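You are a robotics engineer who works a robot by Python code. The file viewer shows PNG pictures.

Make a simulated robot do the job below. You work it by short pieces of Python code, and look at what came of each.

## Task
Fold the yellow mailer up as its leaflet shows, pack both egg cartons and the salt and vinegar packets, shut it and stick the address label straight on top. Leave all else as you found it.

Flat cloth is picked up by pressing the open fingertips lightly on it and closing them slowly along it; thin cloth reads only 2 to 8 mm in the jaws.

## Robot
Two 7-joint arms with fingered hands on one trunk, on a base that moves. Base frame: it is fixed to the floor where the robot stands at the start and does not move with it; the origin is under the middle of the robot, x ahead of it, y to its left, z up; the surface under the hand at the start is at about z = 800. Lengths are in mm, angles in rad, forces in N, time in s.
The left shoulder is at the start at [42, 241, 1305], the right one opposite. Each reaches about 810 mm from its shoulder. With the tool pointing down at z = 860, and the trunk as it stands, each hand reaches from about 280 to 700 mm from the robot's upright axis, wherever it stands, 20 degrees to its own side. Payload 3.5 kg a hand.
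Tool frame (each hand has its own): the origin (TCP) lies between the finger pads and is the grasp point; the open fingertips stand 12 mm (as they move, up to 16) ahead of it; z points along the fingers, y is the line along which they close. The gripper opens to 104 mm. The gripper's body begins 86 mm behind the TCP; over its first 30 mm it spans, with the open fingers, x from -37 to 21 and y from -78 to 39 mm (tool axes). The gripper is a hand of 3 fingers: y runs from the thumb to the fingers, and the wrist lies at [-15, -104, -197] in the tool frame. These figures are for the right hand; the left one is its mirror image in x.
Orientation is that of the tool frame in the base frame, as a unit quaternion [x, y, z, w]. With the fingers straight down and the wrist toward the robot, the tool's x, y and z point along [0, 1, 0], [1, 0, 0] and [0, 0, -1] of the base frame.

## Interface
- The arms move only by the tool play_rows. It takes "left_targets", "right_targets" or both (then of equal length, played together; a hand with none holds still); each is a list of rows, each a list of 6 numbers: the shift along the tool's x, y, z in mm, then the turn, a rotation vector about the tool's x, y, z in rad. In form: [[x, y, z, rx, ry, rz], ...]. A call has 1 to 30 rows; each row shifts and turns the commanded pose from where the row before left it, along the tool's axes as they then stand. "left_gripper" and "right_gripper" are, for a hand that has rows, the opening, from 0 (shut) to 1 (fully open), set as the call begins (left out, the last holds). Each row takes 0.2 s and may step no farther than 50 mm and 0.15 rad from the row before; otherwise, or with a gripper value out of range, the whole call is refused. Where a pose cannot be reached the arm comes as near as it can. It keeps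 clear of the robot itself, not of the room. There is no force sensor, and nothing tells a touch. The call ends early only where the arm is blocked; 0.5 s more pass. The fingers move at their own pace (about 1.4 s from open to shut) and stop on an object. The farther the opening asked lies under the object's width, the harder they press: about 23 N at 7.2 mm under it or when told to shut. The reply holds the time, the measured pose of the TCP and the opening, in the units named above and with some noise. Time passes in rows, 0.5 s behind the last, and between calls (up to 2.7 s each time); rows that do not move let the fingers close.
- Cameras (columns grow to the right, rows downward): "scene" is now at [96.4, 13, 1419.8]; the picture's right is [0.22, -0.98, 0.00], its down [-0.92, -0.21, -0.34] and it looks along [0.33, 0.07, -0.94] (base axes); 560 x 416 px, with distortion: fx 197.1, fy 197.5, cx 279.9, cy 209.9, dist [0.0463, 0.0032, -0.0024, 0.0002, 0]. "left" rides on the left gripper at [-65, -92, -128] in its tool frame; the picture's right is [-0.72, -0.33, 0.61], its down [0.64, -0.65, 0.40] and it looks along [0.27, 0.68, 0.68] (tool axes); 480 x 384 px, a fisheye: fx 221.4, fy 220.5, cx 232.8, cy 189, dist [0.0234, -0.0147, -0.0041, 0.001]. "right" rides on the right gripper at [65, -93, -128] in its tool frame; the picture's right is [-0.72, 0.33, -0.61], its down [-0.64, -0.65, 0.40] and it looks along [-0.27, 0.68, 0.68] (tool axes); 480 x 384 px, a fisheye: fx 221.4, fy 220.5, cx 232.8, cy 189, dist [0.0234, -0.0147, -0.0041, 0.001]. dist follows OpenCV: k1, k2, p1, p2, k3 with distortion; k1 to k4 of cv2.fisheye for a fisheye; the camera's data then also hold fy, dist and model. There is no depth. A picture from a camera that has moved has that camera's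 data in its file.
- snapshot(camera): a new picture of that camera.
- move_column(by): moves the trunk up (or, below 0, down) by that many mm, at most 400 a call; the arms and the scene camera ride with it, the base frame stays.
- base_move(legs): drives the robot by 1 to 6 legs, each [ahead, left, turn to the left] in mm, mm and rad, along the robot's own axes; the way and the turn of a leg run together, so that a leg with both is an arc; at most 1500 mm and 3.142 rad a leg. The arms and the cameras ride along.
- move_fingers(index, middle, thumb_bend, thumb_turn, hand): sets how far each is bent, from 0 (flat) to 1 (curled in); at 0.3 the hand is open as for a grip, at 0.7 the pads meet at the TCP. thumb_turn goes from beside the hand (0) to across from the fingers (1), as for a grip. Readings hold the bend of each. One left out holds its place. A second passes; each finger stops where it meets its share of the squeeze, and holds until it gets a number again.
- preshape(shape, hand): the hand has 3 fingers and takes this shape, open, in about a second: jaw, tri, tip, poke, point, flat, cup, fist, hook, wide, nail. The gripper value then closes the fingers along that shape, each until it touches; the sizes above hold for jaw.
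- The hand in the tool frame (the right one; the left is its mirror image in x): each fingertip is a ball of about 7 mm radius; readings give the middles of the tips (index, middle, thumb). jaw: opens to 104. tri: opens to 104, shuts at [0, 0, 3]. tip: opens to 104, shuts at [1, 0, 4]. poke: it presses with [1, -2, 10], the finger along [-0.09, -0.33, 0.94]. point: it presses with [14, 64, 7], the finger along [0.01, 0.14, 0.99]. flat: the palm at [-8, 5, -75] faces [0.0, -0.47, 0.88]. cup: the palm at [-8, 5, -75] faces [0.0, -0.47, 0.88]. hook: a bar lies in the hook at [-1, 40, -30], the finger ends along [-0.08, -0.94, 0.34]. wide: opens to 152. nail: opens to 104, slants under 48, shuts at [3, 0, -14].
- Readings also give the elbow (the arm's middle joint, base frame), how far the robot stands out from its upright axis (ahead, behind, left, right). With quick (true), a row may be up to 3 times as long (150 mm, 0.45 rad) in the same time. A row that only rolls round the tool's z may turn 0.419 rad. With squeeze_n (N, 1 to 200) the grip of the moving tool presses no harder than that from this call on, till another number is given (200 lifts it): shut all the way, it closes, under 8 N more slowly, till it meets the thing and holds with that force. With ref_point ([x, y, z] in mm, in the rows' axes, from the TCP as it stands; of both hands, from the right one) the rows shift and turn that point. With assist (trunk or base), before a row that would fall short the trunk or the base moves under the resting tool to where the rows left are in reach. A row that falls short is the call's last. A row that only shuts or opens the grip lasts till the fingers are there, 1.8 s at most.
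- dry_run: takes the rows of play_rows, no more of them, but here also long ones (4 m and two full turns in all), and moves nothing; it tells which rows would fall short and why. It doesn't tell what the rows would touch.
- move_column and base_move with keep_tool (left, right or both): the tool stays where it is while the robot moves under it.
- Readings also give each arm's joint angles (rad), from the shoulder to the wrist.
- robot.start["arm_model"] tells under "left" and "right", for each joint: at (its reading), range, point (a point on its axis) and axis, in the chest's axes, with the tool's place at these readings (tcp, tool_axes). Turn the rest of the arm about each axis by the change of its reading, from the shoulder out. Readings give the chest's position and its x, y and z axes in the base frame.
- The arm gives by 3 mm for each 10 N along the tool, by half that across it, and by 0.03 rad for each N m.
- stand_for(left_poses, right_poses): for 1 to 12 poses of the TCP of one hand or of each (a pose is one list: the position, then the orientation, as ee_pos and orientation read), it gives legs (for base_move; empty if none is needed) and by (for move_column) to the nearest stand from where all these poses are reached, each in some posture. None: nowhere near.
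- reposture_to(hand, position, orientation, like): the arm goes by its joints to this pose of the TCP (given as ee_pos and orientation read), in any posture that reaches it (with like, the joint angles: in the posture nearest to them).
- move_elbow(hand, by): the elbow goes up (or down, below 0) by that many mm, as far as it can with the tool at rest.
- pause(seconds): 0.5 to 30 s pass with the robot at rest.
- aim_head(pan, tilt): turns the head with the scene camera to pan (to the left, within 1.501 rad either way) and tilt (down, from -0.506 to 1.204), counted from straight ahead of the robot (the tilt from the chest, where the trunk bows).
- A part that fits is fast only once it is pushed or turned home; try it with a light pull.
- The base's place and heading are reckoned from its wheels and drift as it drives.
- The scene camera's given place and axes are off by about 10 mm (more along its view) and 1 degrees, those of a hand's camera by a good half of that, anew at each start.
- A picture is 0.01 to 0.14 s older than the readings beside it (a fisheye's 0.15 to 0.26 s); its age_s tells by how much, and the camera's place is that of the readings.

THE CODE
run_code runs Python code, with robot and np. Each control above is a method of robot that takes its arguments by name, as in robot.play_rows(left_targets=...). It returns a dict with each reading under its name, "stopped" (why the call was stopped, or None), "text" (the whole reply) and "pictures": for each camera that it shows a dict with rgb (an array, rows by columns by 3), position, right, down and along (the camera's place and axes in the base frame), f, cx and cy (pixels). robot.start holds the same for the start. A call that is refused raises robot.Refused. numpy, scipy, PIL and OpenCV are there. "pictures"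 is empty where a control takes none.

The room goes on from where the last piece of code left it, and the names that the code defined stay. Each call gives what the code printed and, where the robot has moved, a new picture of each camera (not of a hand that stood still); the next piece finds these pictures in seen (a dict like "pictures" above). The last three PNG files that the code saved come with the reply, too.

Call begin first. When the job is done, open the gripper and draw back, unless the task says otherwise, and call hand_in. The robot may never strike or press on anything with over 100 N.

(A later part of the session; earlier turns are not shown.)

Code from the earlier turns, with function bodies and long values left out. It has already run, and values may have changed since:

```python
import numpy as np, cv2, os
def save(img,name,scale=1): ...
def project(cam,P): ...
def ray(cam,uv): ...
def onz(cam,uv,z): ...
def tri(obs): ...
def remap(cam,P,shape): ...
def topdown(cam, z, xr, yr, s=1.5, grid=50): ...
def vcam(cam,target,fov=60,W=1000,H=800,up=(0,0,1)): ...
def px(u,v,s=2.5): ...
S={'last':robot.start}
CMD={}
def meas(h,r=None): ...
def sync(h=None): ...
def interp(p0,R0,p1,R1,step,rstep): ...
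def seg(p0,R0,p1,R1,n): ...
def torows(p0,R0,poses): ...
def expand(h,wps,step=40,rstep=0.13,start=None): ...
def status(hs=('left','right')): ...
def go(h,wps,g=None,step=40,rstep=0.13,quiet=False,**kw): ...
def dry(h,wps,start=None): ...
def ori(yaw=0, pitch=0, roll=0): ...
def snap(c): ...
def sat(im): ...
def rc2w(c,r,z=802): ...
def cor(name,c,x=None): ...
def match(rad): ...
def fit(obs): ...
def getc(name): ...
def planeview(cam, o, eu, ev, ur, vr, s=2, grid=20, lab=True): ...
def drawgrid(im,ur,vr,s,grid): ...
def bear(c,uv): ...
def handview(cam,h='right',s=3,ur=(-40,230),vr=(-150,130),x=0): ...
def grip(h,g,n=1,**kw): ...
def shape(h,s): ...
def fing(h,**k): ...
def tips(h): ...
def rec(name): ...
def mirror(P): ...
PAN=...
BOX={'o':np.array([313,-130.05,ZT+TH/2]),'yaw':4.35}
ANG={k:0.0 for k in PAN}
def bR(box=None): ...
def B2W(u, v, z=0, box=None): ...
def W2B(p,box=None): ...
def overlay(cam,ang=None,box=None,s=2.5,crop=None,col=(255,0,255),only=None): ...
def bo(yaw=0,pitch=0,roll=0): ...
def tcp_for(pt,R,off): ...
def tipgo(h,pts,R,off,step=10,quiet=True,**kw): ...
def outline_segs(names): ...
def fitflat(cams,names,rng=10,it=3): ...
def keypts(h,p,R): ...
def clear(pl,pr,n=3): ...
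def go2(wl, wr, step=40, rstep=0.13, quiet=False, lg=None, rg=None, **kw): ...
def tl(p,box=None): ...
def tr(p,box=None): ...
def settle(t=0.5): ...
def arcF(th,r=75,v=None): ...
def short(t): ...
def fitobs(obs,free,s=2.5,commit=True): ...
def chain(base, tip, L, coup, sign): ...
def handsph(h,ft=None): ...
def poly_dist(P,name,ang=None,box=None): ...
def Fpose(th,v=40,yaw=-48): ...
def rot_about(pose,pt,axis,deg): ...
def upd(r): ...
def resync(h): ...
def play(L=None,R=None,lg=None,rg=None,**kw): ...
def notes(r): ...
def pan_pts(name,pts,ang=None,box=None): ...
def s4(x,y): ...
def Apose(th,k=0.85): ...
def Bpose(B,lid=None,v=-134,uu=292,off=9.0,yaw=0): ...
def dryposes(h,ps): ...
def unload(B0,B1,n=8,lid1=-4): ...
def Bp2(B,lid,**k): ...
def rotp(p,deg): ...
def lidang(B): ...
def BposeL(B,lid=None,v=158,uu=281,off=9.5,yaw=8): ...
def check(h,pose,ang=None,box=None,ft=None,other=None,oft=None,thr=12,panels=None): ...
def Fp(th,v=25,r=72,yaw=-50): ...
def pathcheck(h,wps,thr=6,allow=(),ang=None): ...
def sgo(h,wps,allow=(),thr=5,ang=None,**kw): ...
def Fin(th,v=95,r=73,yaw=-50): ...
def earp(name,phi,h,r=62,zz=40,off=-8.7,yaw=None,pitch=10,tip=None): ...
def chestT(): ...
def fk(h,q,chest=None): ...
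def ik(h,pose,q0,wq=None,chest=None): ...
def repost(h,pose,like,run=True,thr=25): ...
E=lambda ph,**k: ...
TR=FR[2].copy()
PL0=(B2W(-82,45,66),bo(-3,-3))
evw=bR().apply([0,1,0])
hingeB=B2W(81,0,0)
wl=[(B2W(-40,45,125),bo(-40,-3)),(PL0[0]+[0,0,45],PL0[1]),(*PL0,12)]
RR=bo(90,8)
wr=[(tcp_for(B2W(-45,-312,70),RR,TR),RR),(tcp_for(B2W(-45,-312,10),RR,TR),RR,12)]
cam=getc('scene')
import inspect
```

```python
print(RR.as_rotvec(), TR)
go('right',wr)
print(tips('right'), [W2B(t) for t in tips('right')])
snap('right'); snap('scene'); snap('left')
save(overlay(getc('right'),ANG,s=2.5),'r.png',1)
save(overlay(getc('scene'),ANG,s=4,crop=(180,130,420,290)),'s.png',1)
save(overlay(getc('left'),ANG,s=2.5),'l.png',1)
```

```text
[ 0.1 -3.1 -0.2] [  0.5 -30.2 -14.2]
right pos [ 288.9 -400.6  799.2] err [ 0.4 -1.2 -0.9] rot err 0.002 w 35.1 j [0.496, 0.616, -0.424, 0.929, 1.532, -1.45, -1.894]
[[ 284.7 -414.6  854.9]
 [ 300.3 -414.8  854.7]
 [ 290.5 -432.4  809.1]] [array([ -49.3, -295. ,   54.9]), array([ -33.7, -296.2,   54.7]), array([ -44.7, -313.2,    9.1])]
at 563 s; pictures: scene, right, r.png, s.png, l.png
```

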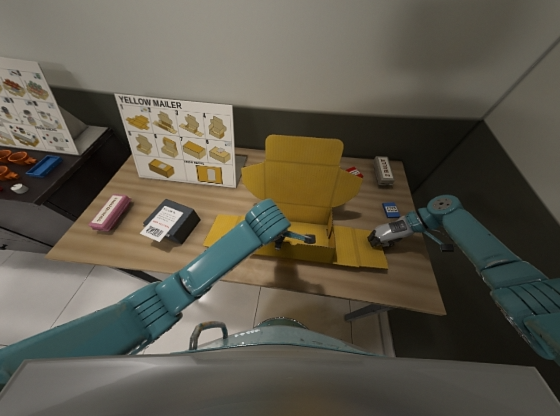

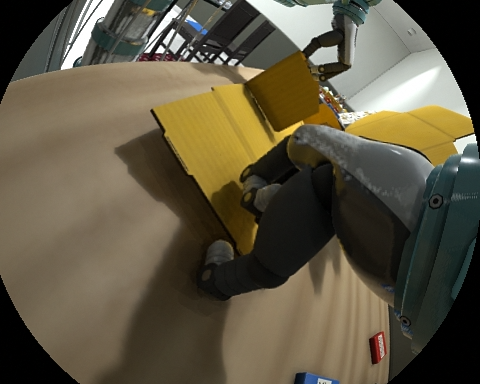

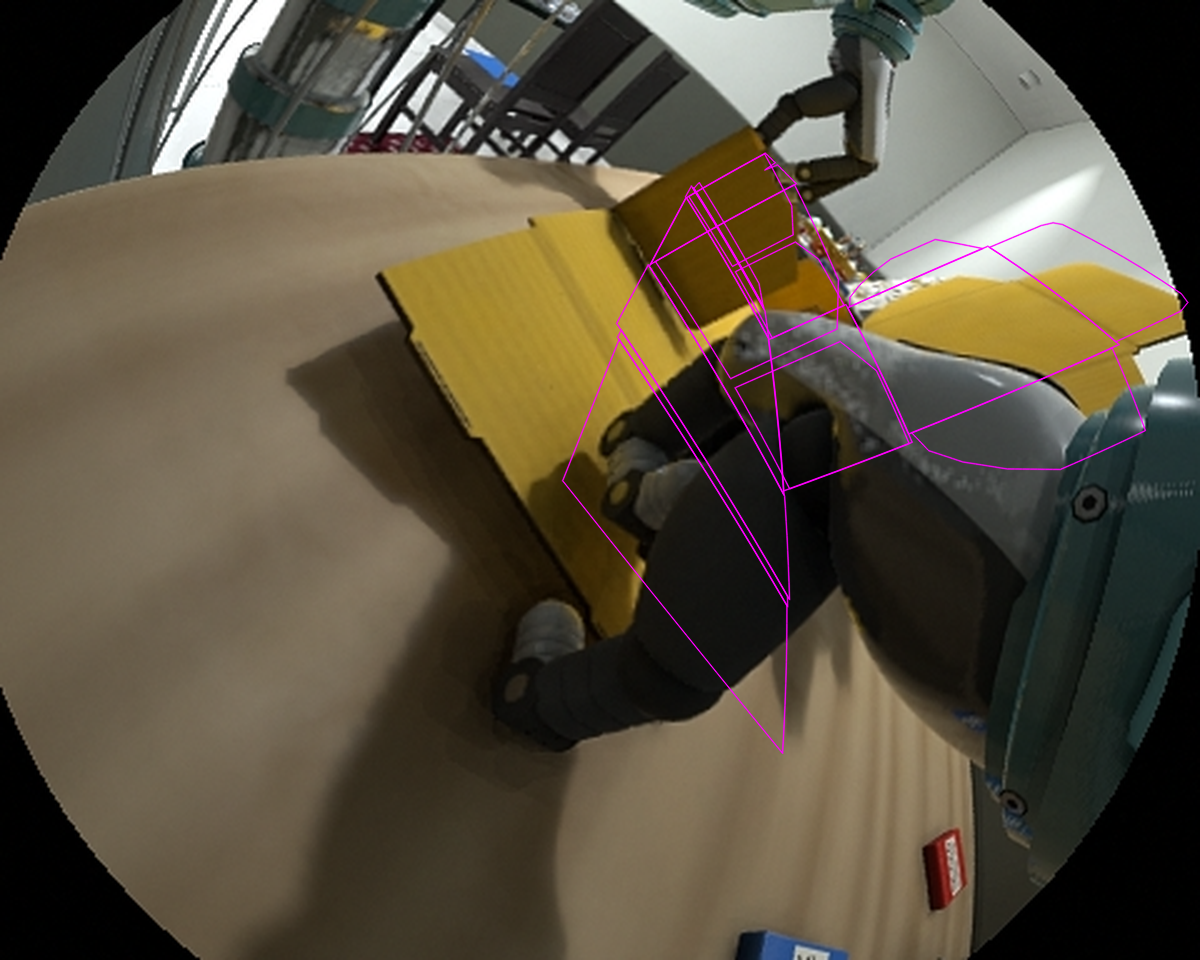

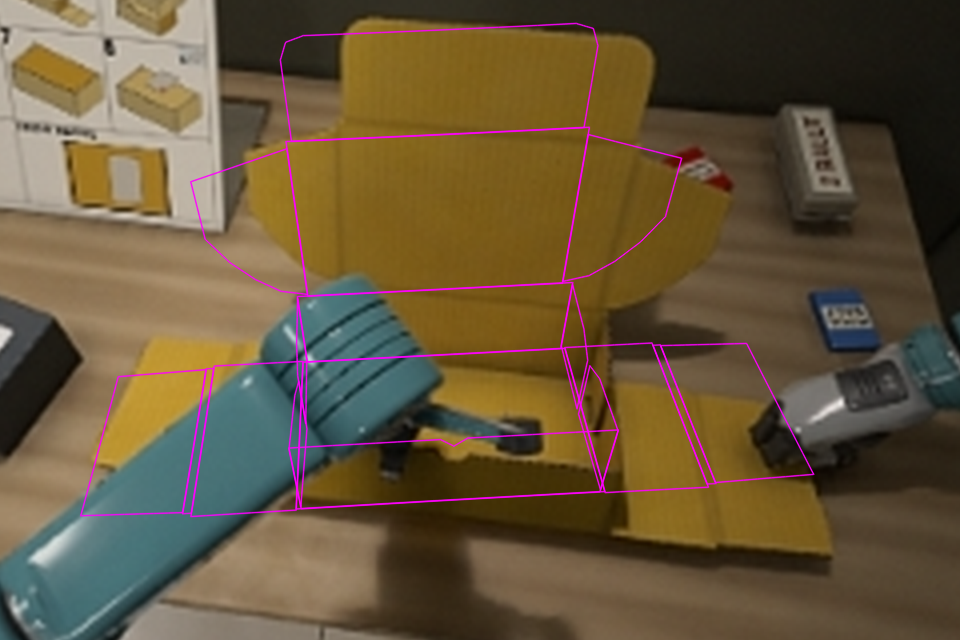

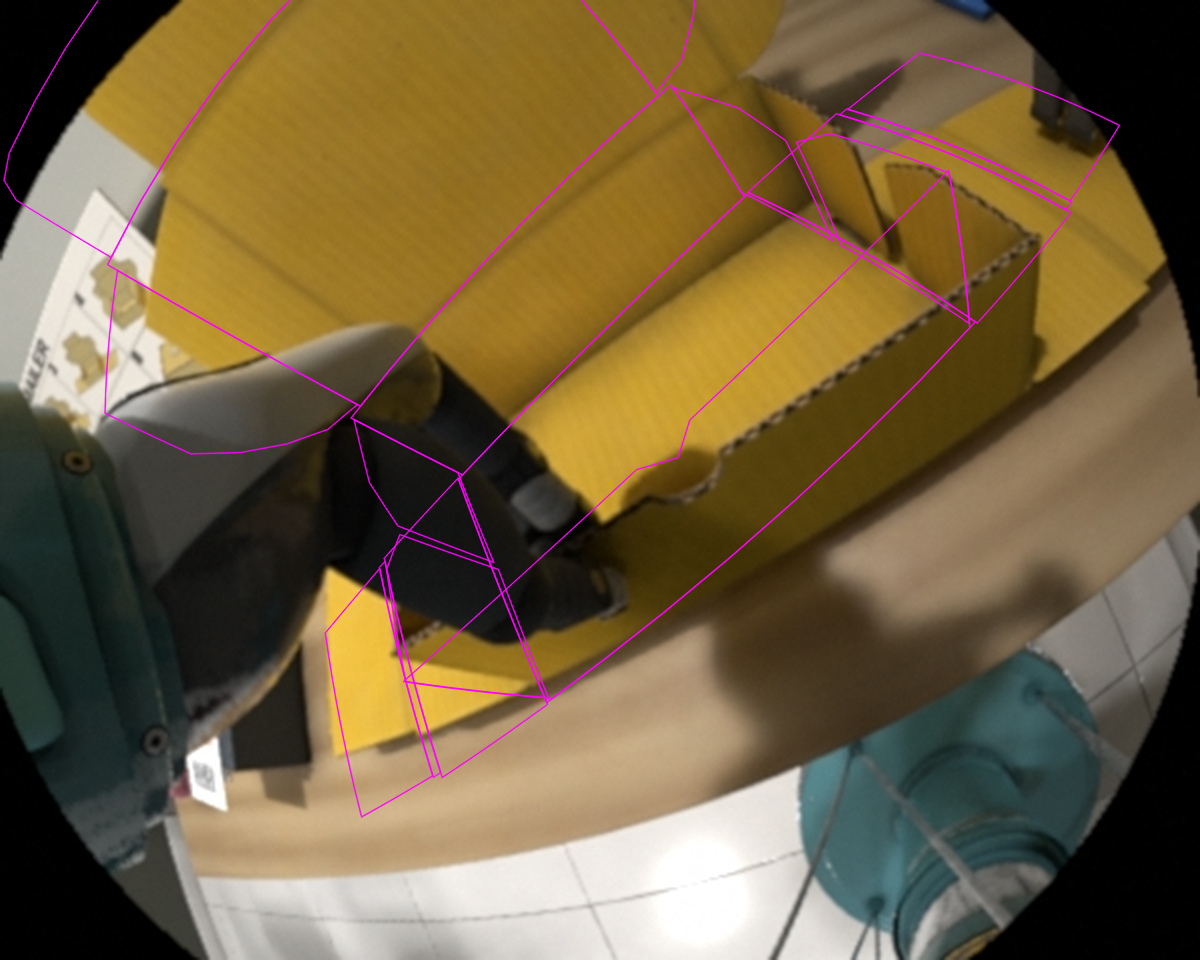

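```python
settle(1.5)
snap('right'); snap('scene'); snap('left')
save(getc('right')['rgb'],'r.png',2.5)
save(overlay(getc('scene'),ANG,s=4,crop=(180,130,420,290)),'s.png',1)
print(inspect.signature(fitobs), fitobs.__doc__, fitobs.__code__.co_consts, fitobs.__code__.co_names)
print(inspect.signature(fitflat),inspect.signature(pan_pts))
for k,v in PAN.items(): print(k,v)
print(tips('left'), meas('left'))
print(S['last']['text'])
```

```text
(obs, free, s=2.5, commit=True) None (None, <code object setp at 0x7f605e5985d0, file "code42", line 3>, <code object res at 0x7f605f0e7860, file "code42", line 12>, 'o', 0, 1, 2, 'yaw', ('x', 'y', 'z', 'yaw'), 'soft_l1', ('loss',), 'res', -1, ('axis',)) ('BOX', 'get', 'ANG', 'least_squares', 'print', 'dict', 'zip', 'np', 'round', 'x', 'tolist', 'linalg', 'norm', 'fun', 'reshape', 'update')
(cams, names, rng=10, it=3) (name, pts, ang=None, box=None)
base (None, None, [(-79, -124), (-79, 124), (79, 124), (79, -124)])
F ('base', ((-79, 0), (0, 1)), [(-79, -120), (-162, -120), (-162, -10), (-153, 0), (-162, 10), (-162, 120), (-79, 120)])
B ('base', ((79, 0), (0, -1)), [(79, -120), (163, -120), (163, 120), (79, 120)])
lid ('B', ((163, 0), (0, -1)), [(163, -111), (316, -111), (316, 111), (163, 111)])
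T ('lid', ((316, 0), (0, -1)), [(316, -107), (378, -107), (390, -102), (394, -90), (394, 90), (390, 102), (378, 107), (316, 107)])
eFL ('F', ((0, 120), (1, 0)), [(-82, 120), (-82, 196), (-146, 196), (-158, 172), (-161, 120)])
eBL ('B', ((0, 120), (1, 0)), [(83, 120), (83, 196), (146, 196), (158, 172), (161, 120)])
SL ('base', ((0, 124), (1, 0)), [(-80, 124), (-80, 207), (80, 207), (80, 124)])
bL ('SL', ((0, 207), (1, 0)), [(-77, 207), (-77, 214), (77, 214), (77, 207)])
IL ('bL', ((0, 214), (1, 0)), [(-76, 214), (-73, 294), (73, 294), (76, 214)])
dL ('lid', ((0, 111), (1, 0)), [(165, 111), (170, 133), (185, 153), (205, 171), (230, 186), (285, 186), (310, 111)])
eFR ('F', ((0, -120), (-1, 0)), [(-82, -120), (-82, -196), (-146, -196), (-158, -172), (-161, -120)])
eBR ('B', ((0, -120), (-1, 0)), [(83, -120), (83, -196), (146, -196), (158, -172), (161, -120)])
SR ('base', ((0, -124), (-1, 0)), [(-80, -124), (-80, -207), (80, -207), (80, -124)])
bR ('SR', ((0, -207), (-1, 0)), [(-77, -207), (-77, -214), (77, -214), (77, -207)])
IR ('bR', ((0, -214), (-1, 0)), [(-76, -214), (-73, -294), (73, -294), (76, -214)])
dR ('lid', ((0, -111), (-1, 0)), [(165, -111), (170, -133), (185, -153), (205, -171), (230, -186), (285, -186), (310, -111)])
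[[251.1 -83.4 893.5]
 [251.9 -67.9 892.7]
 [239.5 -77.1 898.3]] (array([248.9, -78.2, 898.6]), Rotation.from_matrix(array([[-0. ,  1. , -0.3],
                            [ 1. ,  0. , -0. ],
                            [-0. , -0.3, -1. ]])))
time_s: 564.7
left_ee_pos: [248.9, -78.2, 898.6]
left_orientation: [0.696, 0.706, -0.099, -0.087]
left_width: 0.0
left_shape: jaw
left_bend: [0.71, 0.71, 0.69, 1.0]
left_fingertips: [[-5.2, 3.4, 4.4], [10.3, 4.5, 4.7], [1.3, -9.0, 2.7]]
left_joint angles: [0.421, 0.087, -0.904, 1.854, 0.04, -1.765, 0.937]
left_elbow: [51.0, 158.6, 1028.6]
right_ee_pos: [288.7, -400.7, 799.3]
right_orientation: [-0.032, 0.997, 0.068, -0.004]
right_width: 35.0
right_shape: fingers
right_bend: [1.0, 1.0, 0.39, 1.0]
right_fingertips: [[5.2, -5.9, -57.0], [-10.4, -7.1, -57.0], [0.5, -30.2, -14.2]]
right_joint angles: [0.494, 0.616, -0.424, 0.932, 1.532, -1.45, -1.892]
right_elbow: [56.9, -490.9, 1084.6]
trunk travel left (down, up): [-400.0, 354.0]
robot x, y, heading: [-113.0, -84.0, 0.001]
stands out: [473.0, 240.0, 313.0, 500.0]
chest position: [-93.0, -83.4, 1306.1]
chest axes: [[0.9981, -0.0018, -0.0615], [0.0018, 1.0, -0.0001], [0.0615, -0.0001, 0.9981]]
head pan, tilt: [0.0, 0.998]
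at 565 s; pictures: scene, r.png, s.png
```

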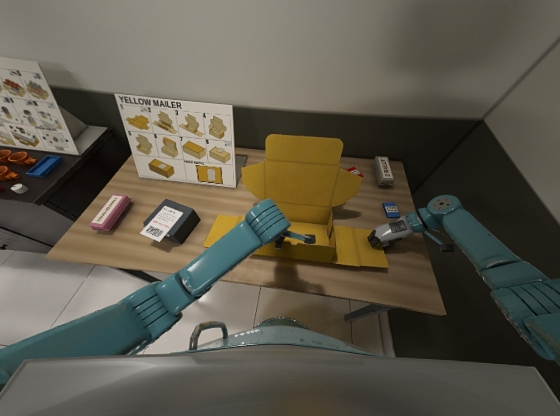

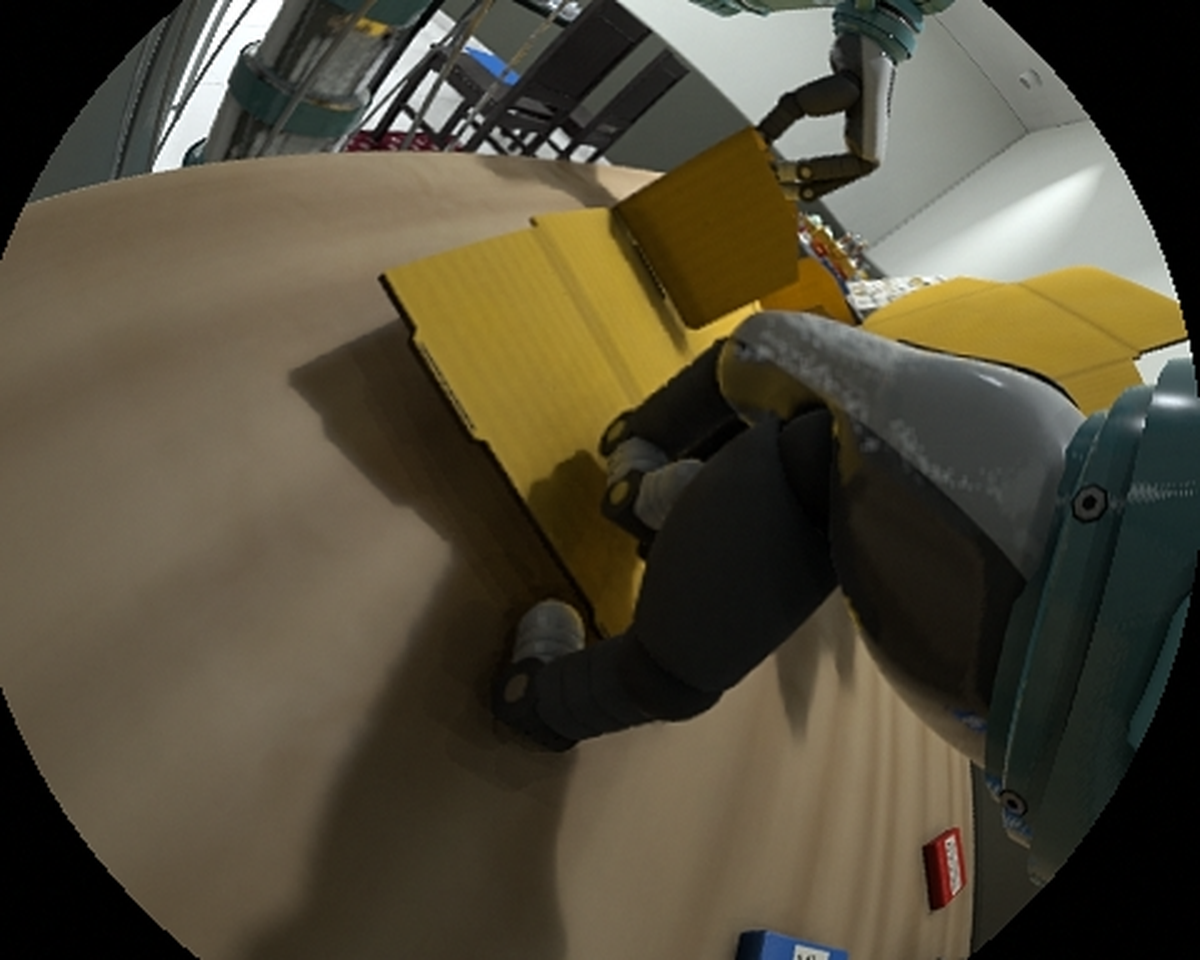

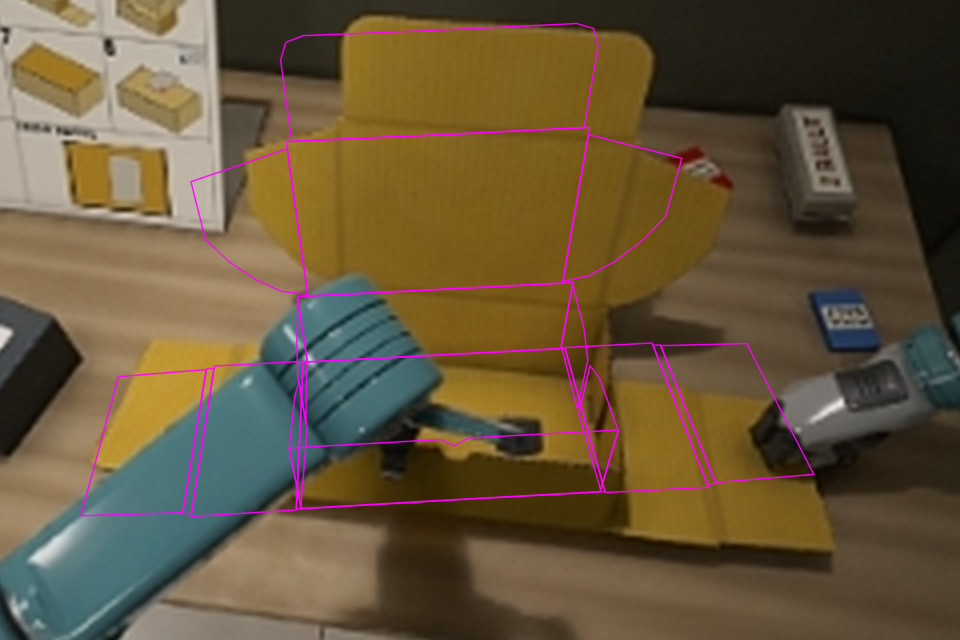

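```python
sc=getc('scene'); rc=getc('right')
def sp(x,y,ox=180,oy=130): return (x+ox*4,y+oy*4)
obs=[(sc,'IR',(-73,-294),sp(832,551),4),(rc,'IR',(-73,-294),(385,275),2.5),(sc,'SR',(-80,-207),sp(718,546),4),(rc,'SR',(-80,-207),(533,219),2.5),
(sc,'IL',(73,294),sp(152,341),4),(sc,'SR',(80,-207),sp(697,392),4),(sc,'F',(-162,-120),sp(622,468),4),(rc,'F',(-162,-120),(755,127),2.5)]
fitobs(obs,['x','y','yaw','tilt','F'])
print(BOX,ANG)
save(overlay(getc('right'),ANG,s=2.5),'r.png',1)
save(overlay(getc('scene'),ANG,s=4,crop=(180,130,420,290)),'s.png',1)
```

```text
{'x': 301.5, 'y': -126.3, 'yaw': -6.5, 'tilt': 13.4, 'F': 88.6} res [0.7 0.2 0.4 0.2 0.3 2.8 0.4 0.2]
{'o': array([ 301.5, -126.3,  801.4]), 'yaw': np.float64(-6.515665070065622)} {'base': 0.0, 'F': np.float64(88.59048453545921), 'B': 90, 'lid': 0, 'T': 0.0, 'eFL': 92, 'eBL': 91, 'SL': 0.0, 'bL': 0.0, 'IL': 0.0, 'dL': 0.0, 'eFR': 91, 'eBR': 91, 'SR': 0.0, 'bR': 0.0, 'IR': 0.0, 'dR': 0.0, 'tilt': np.float64(13.401020910096234)}
at 565 s; pictures: r.png, s.png
```

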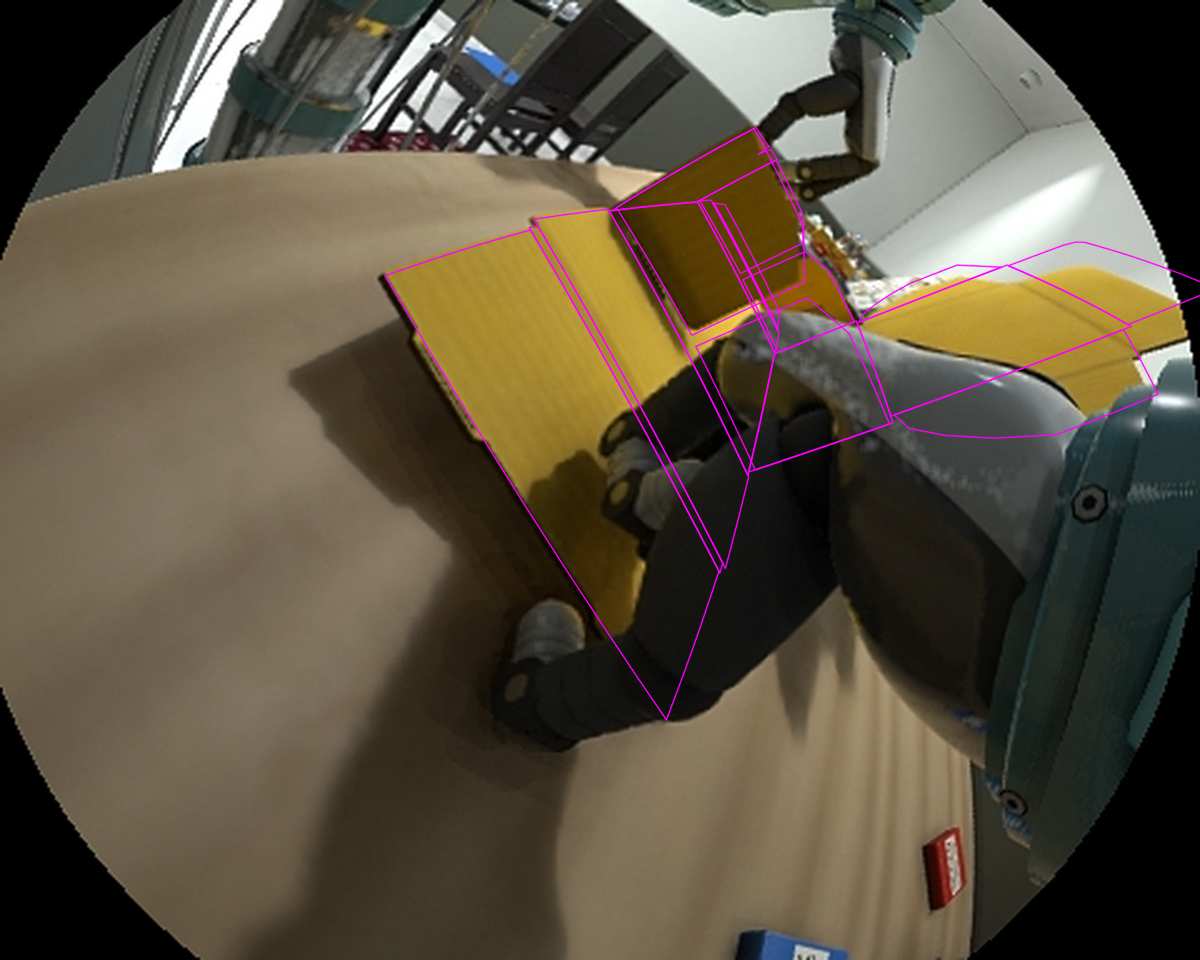

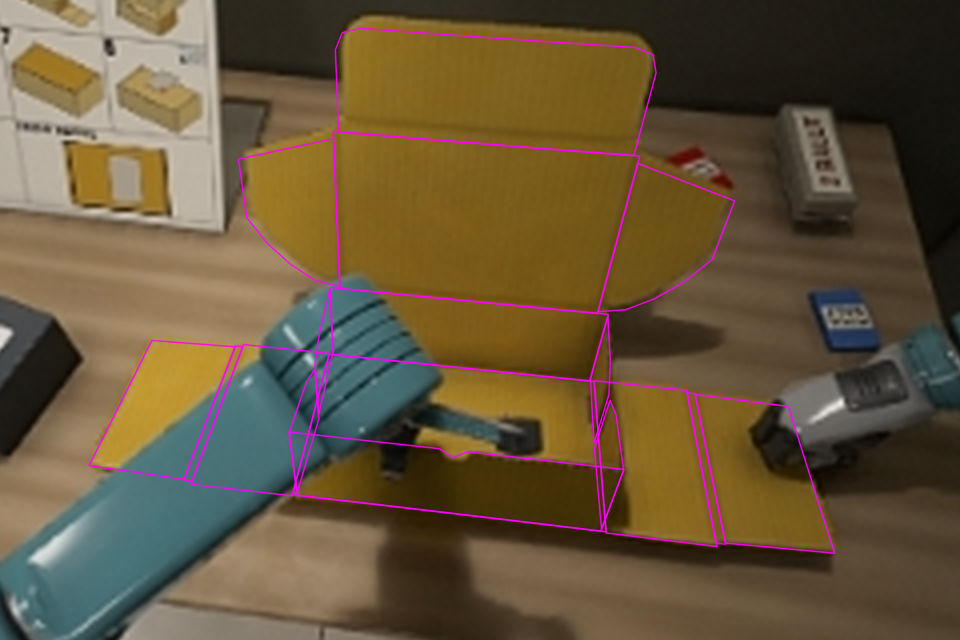

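```python
ANG['B']=87
print([W2B(t) for t in tips('right')])
RR=bo(90,8)
pts=[B2W(-10,-318,10),B2W(-28,-314,10),B2W(-28,-298,9.5),B2W(-28,-283,9.5)]
wps=[(tcp_for(p,RR,TR),RR,10) for p in pts]
for w in wps: print(check('right',w[:2],ANG,other=CMD['left'] if False else None))
print(dryposes('right',expand('right',wps)))
```

```text
[array([  15.9, -288.3,   55. ]), array([  31.4, -286.7,   54.8]), array([  23.6, -305.5,    9.3])]
{'idx1-IR': 0.5, 'idx2-IR': 0.5, 'th3-table': 2.8, 'mid1-IR': 3.2, 'mid2-IR': 3.2, 'idx3-IR': 6.5, 'mid3-IR': 9.7}
{'idx1-IR': -3.6, 'idx2-IR': -3.6, 'mid1-IR': -0.9, 'mid2-IR': -0.9, 'idx3-IR': 2.2, 'th3-table': 2.8, 'mid3-IR': 5.1}
{'idx1-IR': -4.1, 'idx2-IR': -4.1, 'mid1-IR': -1.4, 'mid2-IR': -1.4, 'idx3-IR': 1.7, 'th3-table': 2.3, 'mid3-IR': 4.6, 'th3-IR': 8.8}
{'idx1-IR': -4.1, 'idx2-IR': -4.1, 'mid1-IR': -1.4, 'mid2-IR': -1.4, 'th2-IR': 1.0, 'idx3-IR': 1.7, 'th3-table': 2.3, 'mid3-IR': 4.6, 'th3-IR': 7.2, 'th1-IR': 9.4}
ok
at 565 s; pictures: scene
```

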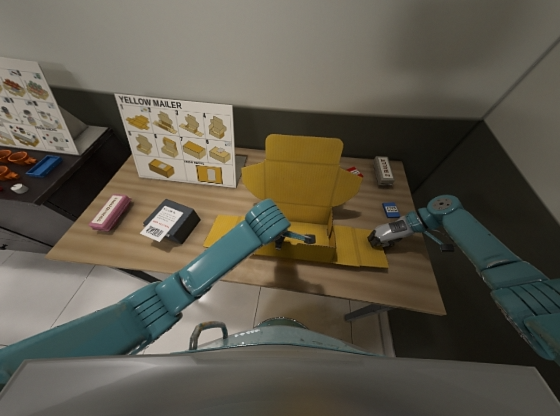

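```python
for pit in (8,14,20,26):
    for u in (-10,-20):
        R_=bo(90,pit)
        print(pit,u,check('right',(tcp_for(B2W(u,-283,9.5),R_,TR),R_),ANG))
```

```text
8 -10 {'idx1-IR': 0.1, 'idx2-IR': 0.1, 'th2-IR': 1.1, 'th3-table': 2.3, 'mid1-IR': 2.8, 'mid2-IR': 2.8, 'th3-IR': 3.2, 'idx3-IR': 5.8, 'mid3-IR': 8.8}
8 -20 {'idx1-IR': -2.3, 'idx2-IR': -2.3, 'mid1-IR': 0.4, 'mid2-IR': 0.4, 'th2-IR': 0.9, 'th3-table': 2.3, 'idx3-IR': 3.5, 'th3-IR': 5.4, 'mid3-IR': 6.5, 'th1-IR': 11.0}
14 -10 {'th2-table': 0.8, 'th2-IR': 2.4, 'th3-IR': 4.1, 'idx1-IR': 4.7, 'idx2-IR': 4.7, 'mid1-IR': 7.2, 'mid2-IR': 7.2, 'idx3-IR': 7.9, 'mid3-IR': 10.6}
14 -20 {'th2-table': 0.8, 'idx1-IR': 2.4, 'idx2-IR': 2.4, 'th2-IR': 2.6, 'mid1-IR': 4.9, 'mid2-IR': 4.9, 'idx3-IR': 5.6, 'th3-IR': 6.4, 'mid3-IR': 8.3, 'th1-IR': 11.2}
20 -10 {'th2-table': -1.5, 'th2-IR': 3.9, 'th3-IR': 4.1, 'idx1-IR': 9.1, 'idx2-IR': 9.1, 'idx3-IR': 9.6, 'mid1-IR': 11.4, 'mid2-IR': 11.4}
20 -20 {'th2-table': -1.5, 'th2-IR': 4.5, 'th3-IR': 6.5, 'idx1-IR': 6.8, 'idx2-IR': 6.8, 'idx3-IR': 7.3, 'mid1-IR': 9.1, 'mid2-IR': 9.1, 'mid3-IR': 9.9, 'th1-IR': 11.8}
26 -10 {'th2-table': -3.8, 'th3-IR': 4.1, 'th2-IR': 5.5, 'idx2-IR': 10.5, 'idx3-IR': 11.0}
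26 -20 {'th2-table': -3.8, 'th2-IR': 6.4, 'th3-IR': 6.5, 'idx2-IR': 8.2, 'idx3-IR': 8.7, 'mid2-IR': 10.6, 'idx1-IR': 10.8, 'mid3-IR': 11.1}
at 565 s; pictures: none, as the robot has not moved
```

```python
RR=bo(90,14)
pts=[B2W(10,-316,11),B2W(-12,-314,10.5),B2W(-12,-298,10),B2W(-12,-282,10)]
go('right',[(tcp_for(p,RR,TR),RR,10) for p in pts])
snap('right')
save(overlay(getc('right'),ANG,s=2.5),'r0.png',1)
# lower about the present back crease
hB=B2W(81,0,0); ev=B2W(0,1,0)-B2W(0,0,0)
P1=CMD['left']
go('left',[rot_about(P1,hB,ev,-t) for t in (4,8,12.5)])
ANG['tilt']=0
settle(0.5)
snap('right'); snap('scene'); snap('left')
save(overlay(getc('right'),ANG,s=2.5),'r.png',1)
save(overlay(getc('scene'),ANG,s=4,crop=(180,130,420,290)),'s.png',1)
print(W2B(CMD['left'][0]))
```

```text
right pos [ 262.1 -373.1  802.4] err [ 0.3 -0.4 -1.1] rot err 0.007 w 34.9 j [0.255, 0.648, -0.295, 1.189, 1.625, -1.318, -1.73]
left pos [229.1 -74.2 865.2] err [-0.1  0.1 -0.4] rot err 0.003 w 0.0 j [0.278, 0.194, -1.044, 1.929, -0.225, -1.546, 1.072]
[-77.8  43.5  65.6]
at 568 s; pictures: scene, right, left, r0.png, r.png, s.png
```

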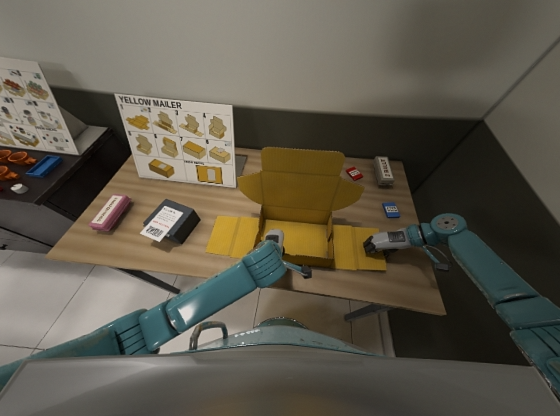

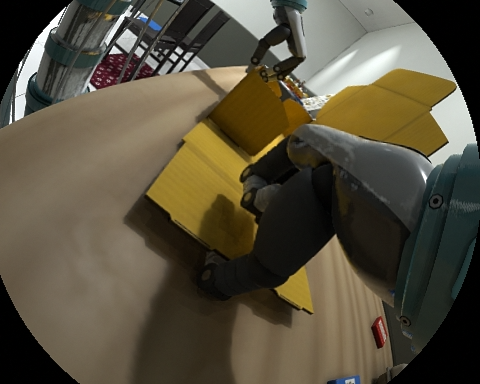

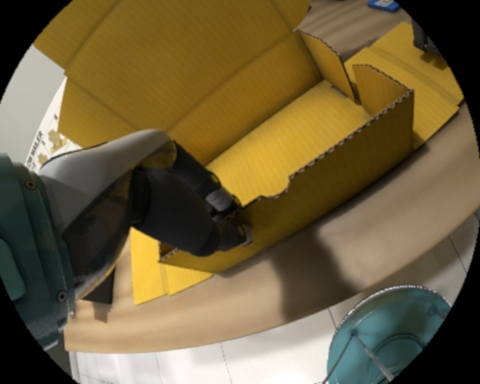

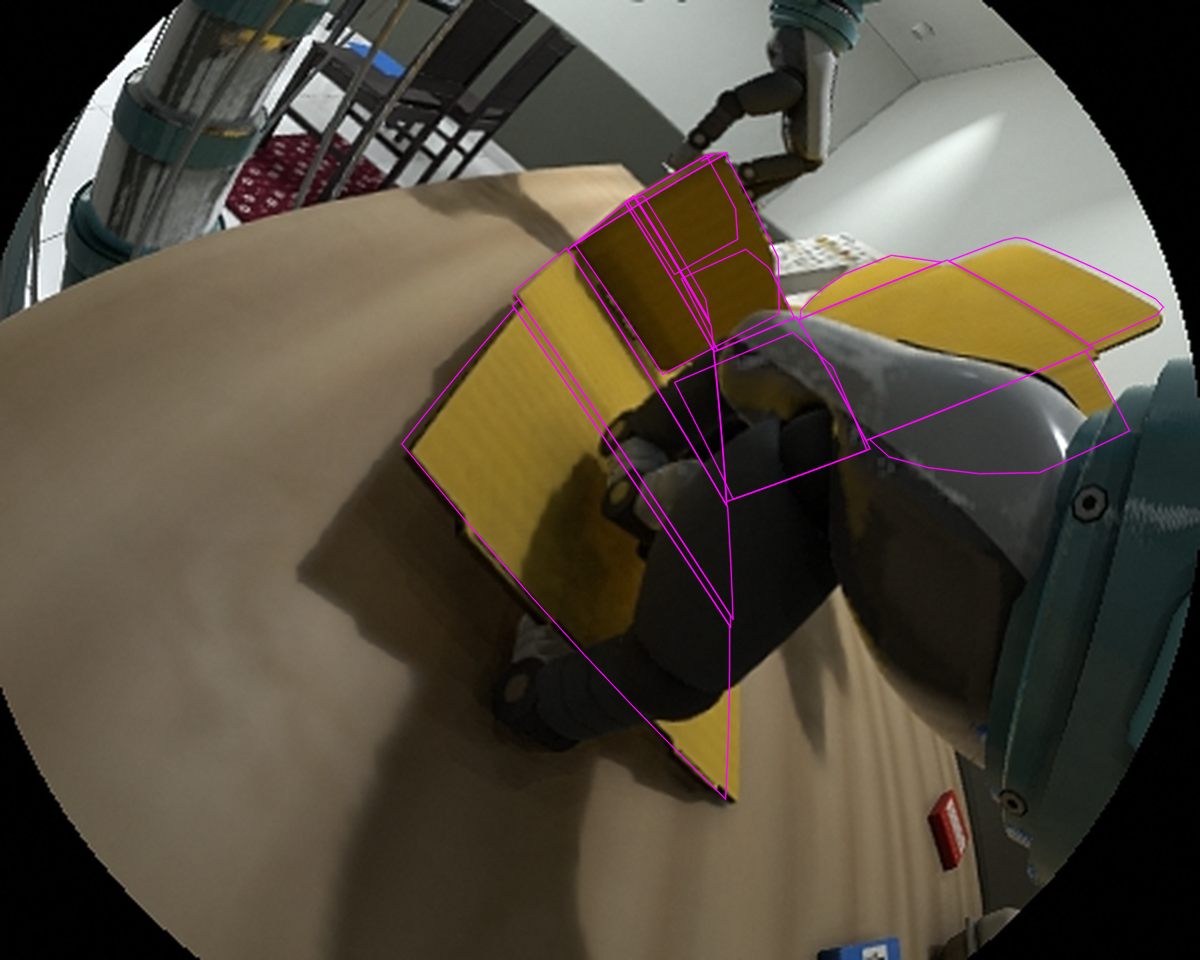

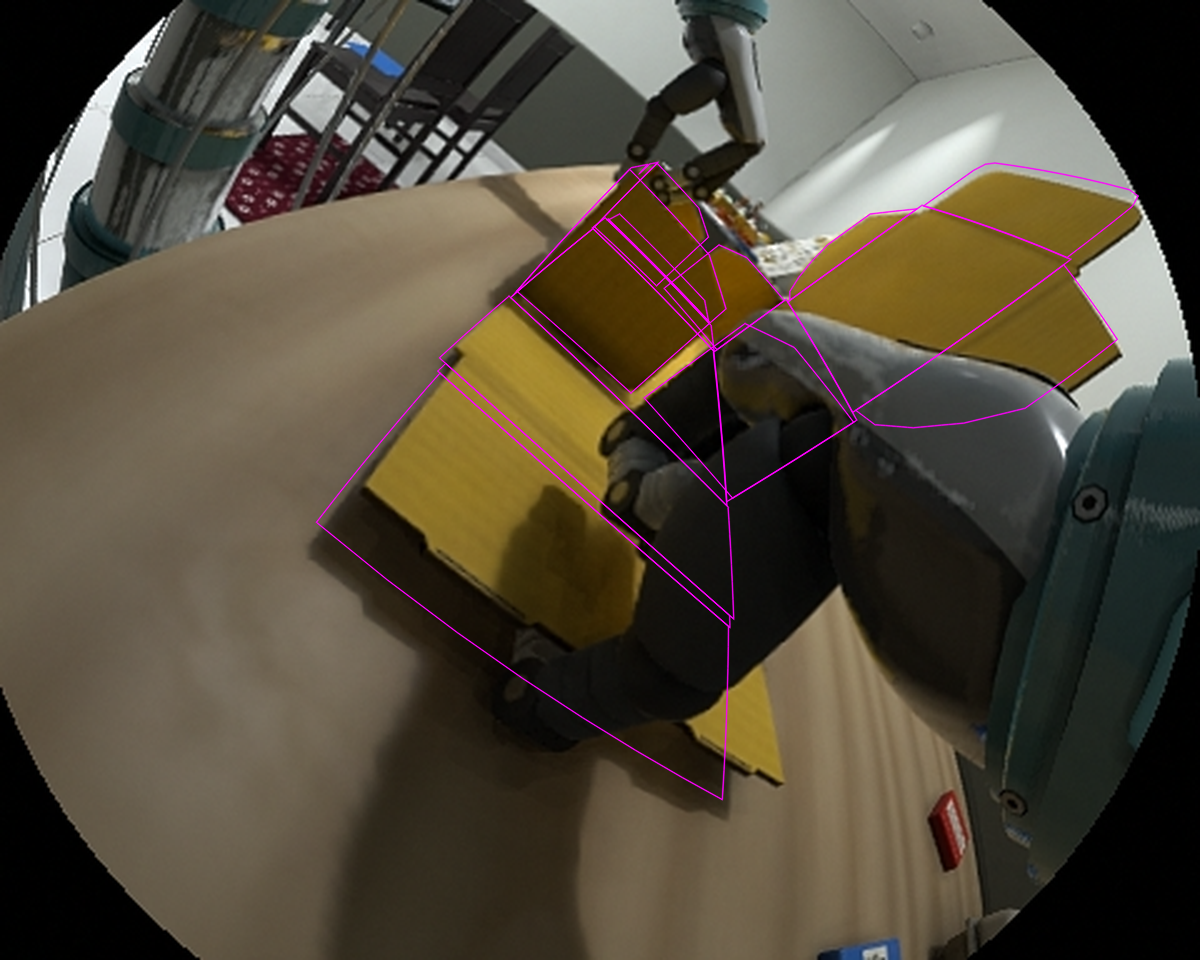

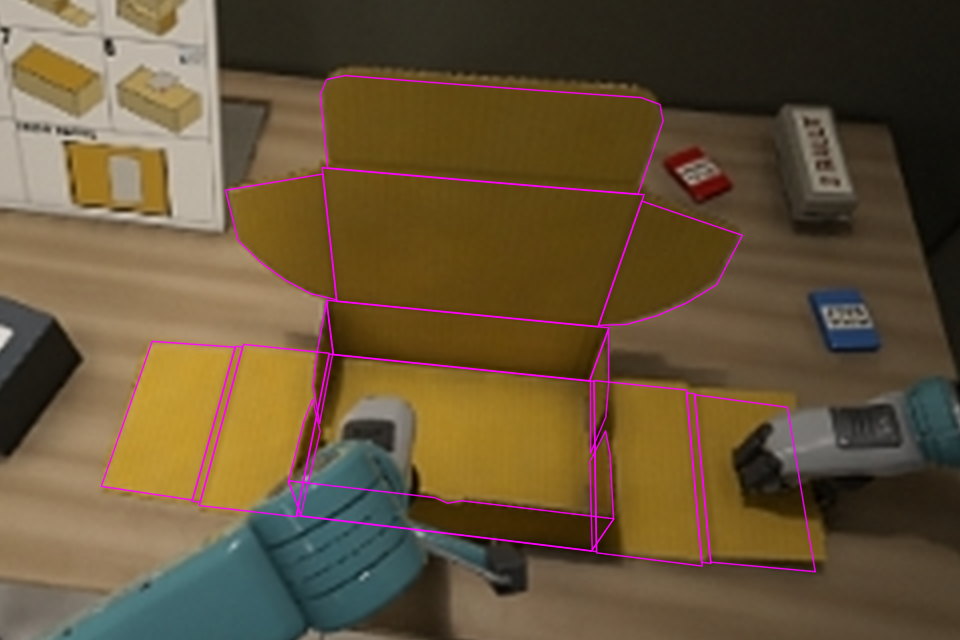

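```python
ANG['SR']=6
grip('left',0.45)
p,R_=CMD['left']
go('left',[(p+[0,0,50],R_,15)])
sgo('left',[(B2W(-40,35,128),bo(-40)),(B2W(0,10,125),bo(-82))])
snap('right'); snap('scene'); snap('left')
save(overlay(getc('right'),ANG,s=2.5),'r.png',1)
save(overlay(getc('scene'),ANG,s=4,crop=(180,130,420,290)),'s.png',1)
save(overlay(getc('left'),ANG,s=2.5),'l.png',1)
```

```text
left pos [230.5 -75.  915.9] err [ 1.3 -0.7  0.3] rot err 0.003 w 47.6 j [0.33, 0.169, -1.023, 2.053, -0.183, -1.712, 1.023]
left pos [ 304.6 -117.4  925.6] err [ 1.9 -1.   0.6] rot err 0.003 w 47.6 j [0.871, 0.278, -1.11, 1.513, 1.168, -1.129, -0.581]
at 574 s; pictures: scene, left, r.png, s.png, l.png
```

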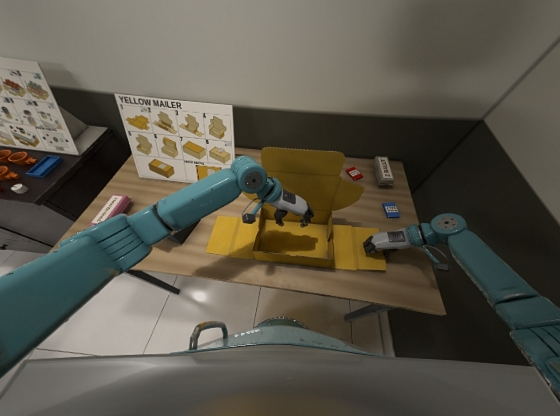

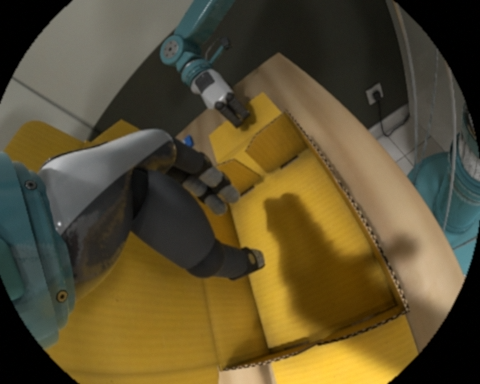

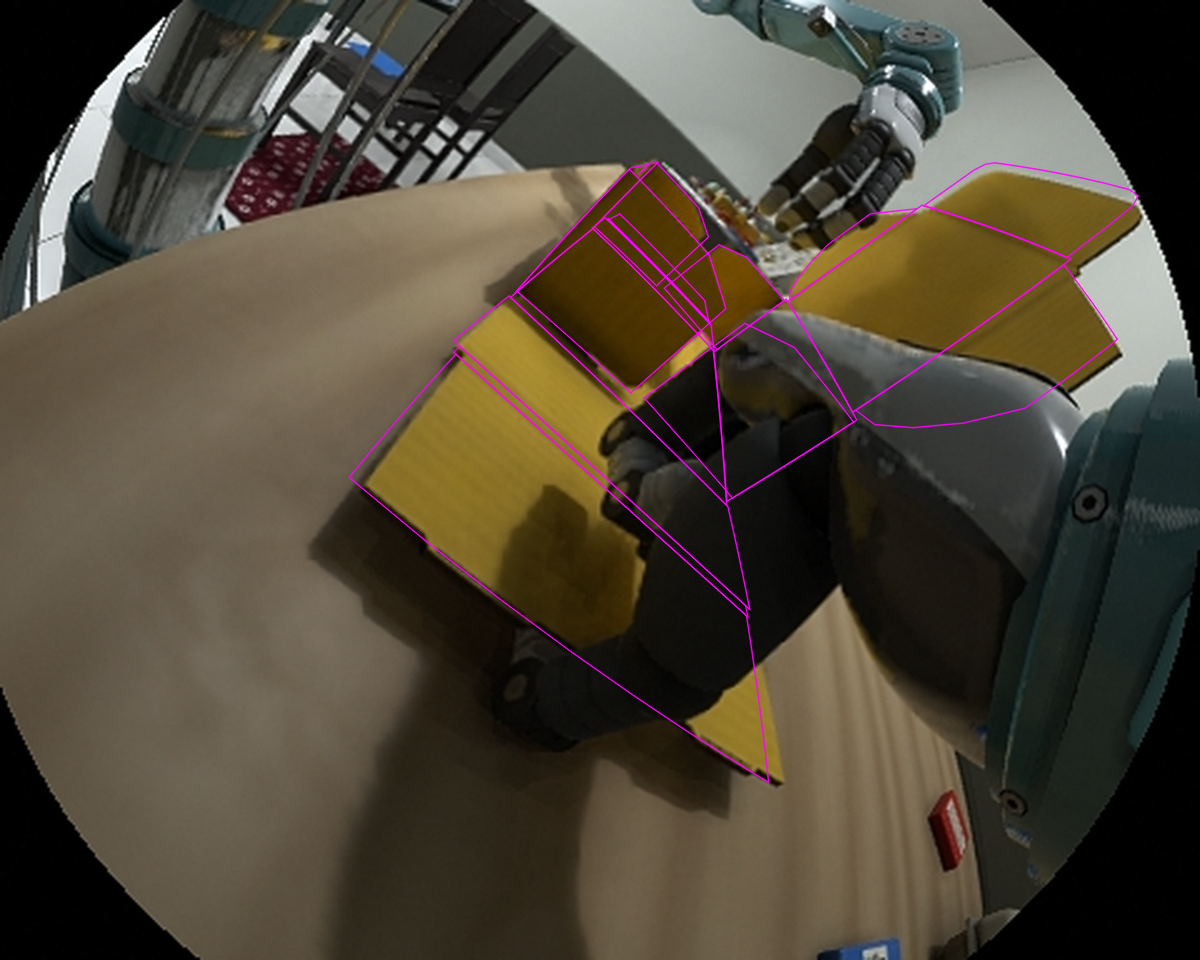

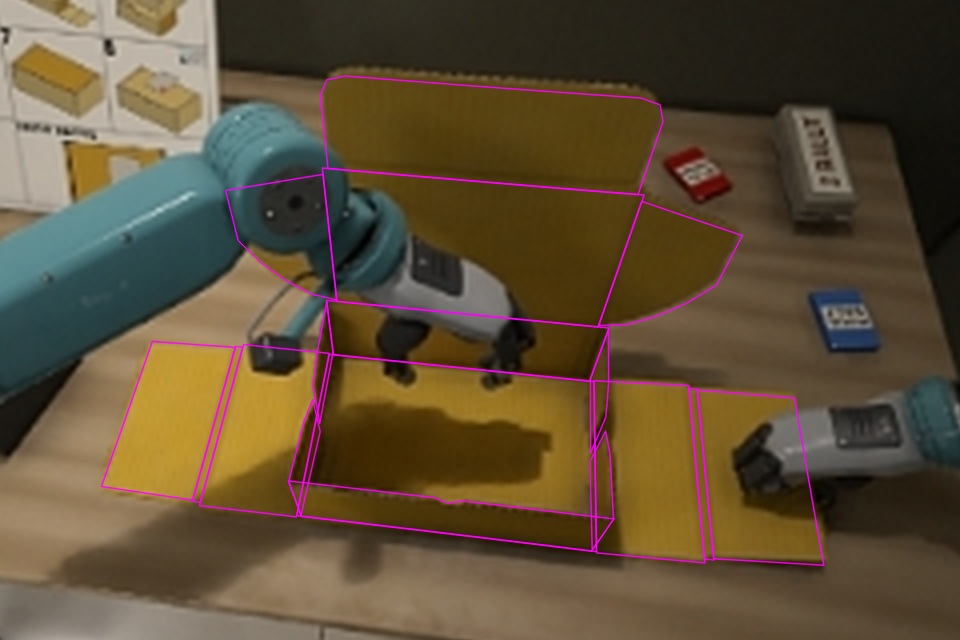

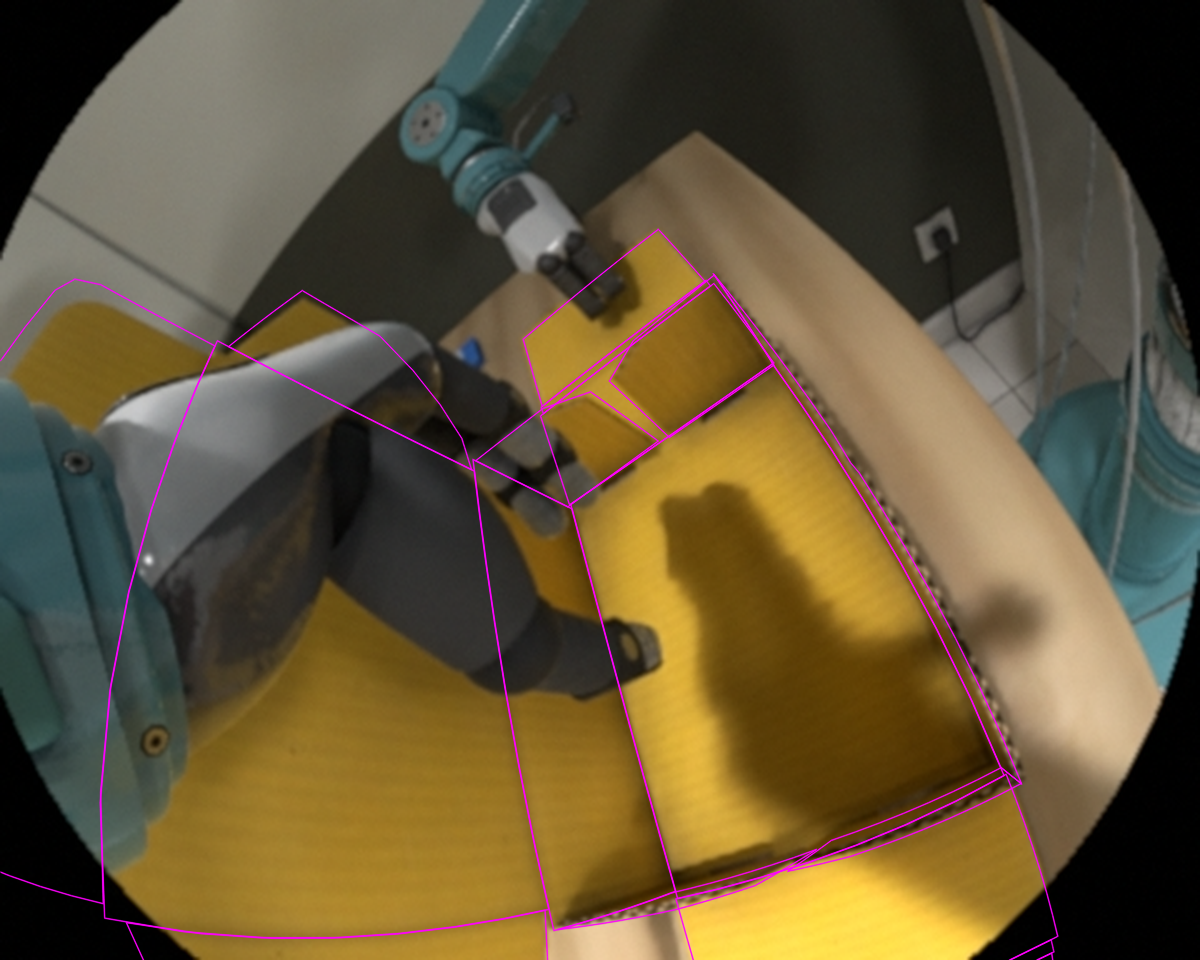

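```python
grip('left',1.0,squeeze_n=16)
sgo('left',[(B2W(-5,10,40),bo(-82)),(B2W(-5,10,10),bo(-82),8)],allow=('base','table'))
def sweep_side(sg,th,ph,pit,d=-280,u=-8,off=TR):
    s='R' if sg<0 else 'L'
    a=dict(ANG); a['S'+s]=th; a['b'+s]=ph; a['I'+s]=ph
    p=pan_pts('I'+s,[(u,sg*abs(d),-8.4)],a)[0]
    R_=bo(-sg*90,pit)
    return (tcp_for(p,R_,off),R_),a,p
seq=[(6,2,14),(12,5,15),(20,9,18),(30,13,24),(40,15,30),(50,15,36),(60,15,42),(70,15,48),(80,15,54),(90,15,58),(90,22,62)]
ps=[]
for th,ph,pit in seq:
    P,a,p=sweep_side(-1,th,ph,pit,d=279)
    ps.append(P)
    print(th,ph,pit,W2B(p),{k:v for k,v in check('right',P,a,other=CMD['left'],thr=8).items()})
print(dryposes('right',expand('right',[(p,R_,15) for p,R_ in ps])))
```

```text
left pos [ 300.8 -117.8  813.5] err [ 3.1 -2.   3.5] rot err 0.009 w 102.5 j [0.738, 0.188, -1.143, 1.192, 1.18, -0.918, -0.862]
6 2 14 [  -8.  -278.9   14.1] {'th3-IR': -0.2, 'th2-IR': 0.3, 'th2-table': 5.4}
12 5 15 [  -8.  -275.3   37.3] {'th3-IR': -0.2, 'th2-IR': 2.9}
20 9 18 [  -8.  -264.5   66.6] {'th3-IR': -0.2}
30 13 24 [  -8.  -244.3   96.9] {'th3-IR': -0.2}
40 15 30 [  -8.  -221.7  118.7] {'th3-IR': -0.2}
50 15 36 [  -8.  -199.9  133.9] {'th3-IR': -0.2}
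60 15 42 [  -8.  -175.7  145. ] {'th3-IR': -0.2}
70 15 48 [  -8.  -150.   151.8] {'th3-IR': -0.2}
80 15 54 [  -8.  -123.5  154.1] {'th3-IR': -0.2}
90 15 58 [ -8.  -97.  151.7] {'th3-IR': -0.2, 'th2-IR': 4.4}
90 22 62 [ -8.  -82.3 143.5] {'th2-IR': -2.4, 'th3-IR': -1.4}
ok
at 577 s; pictures: scene, left
```

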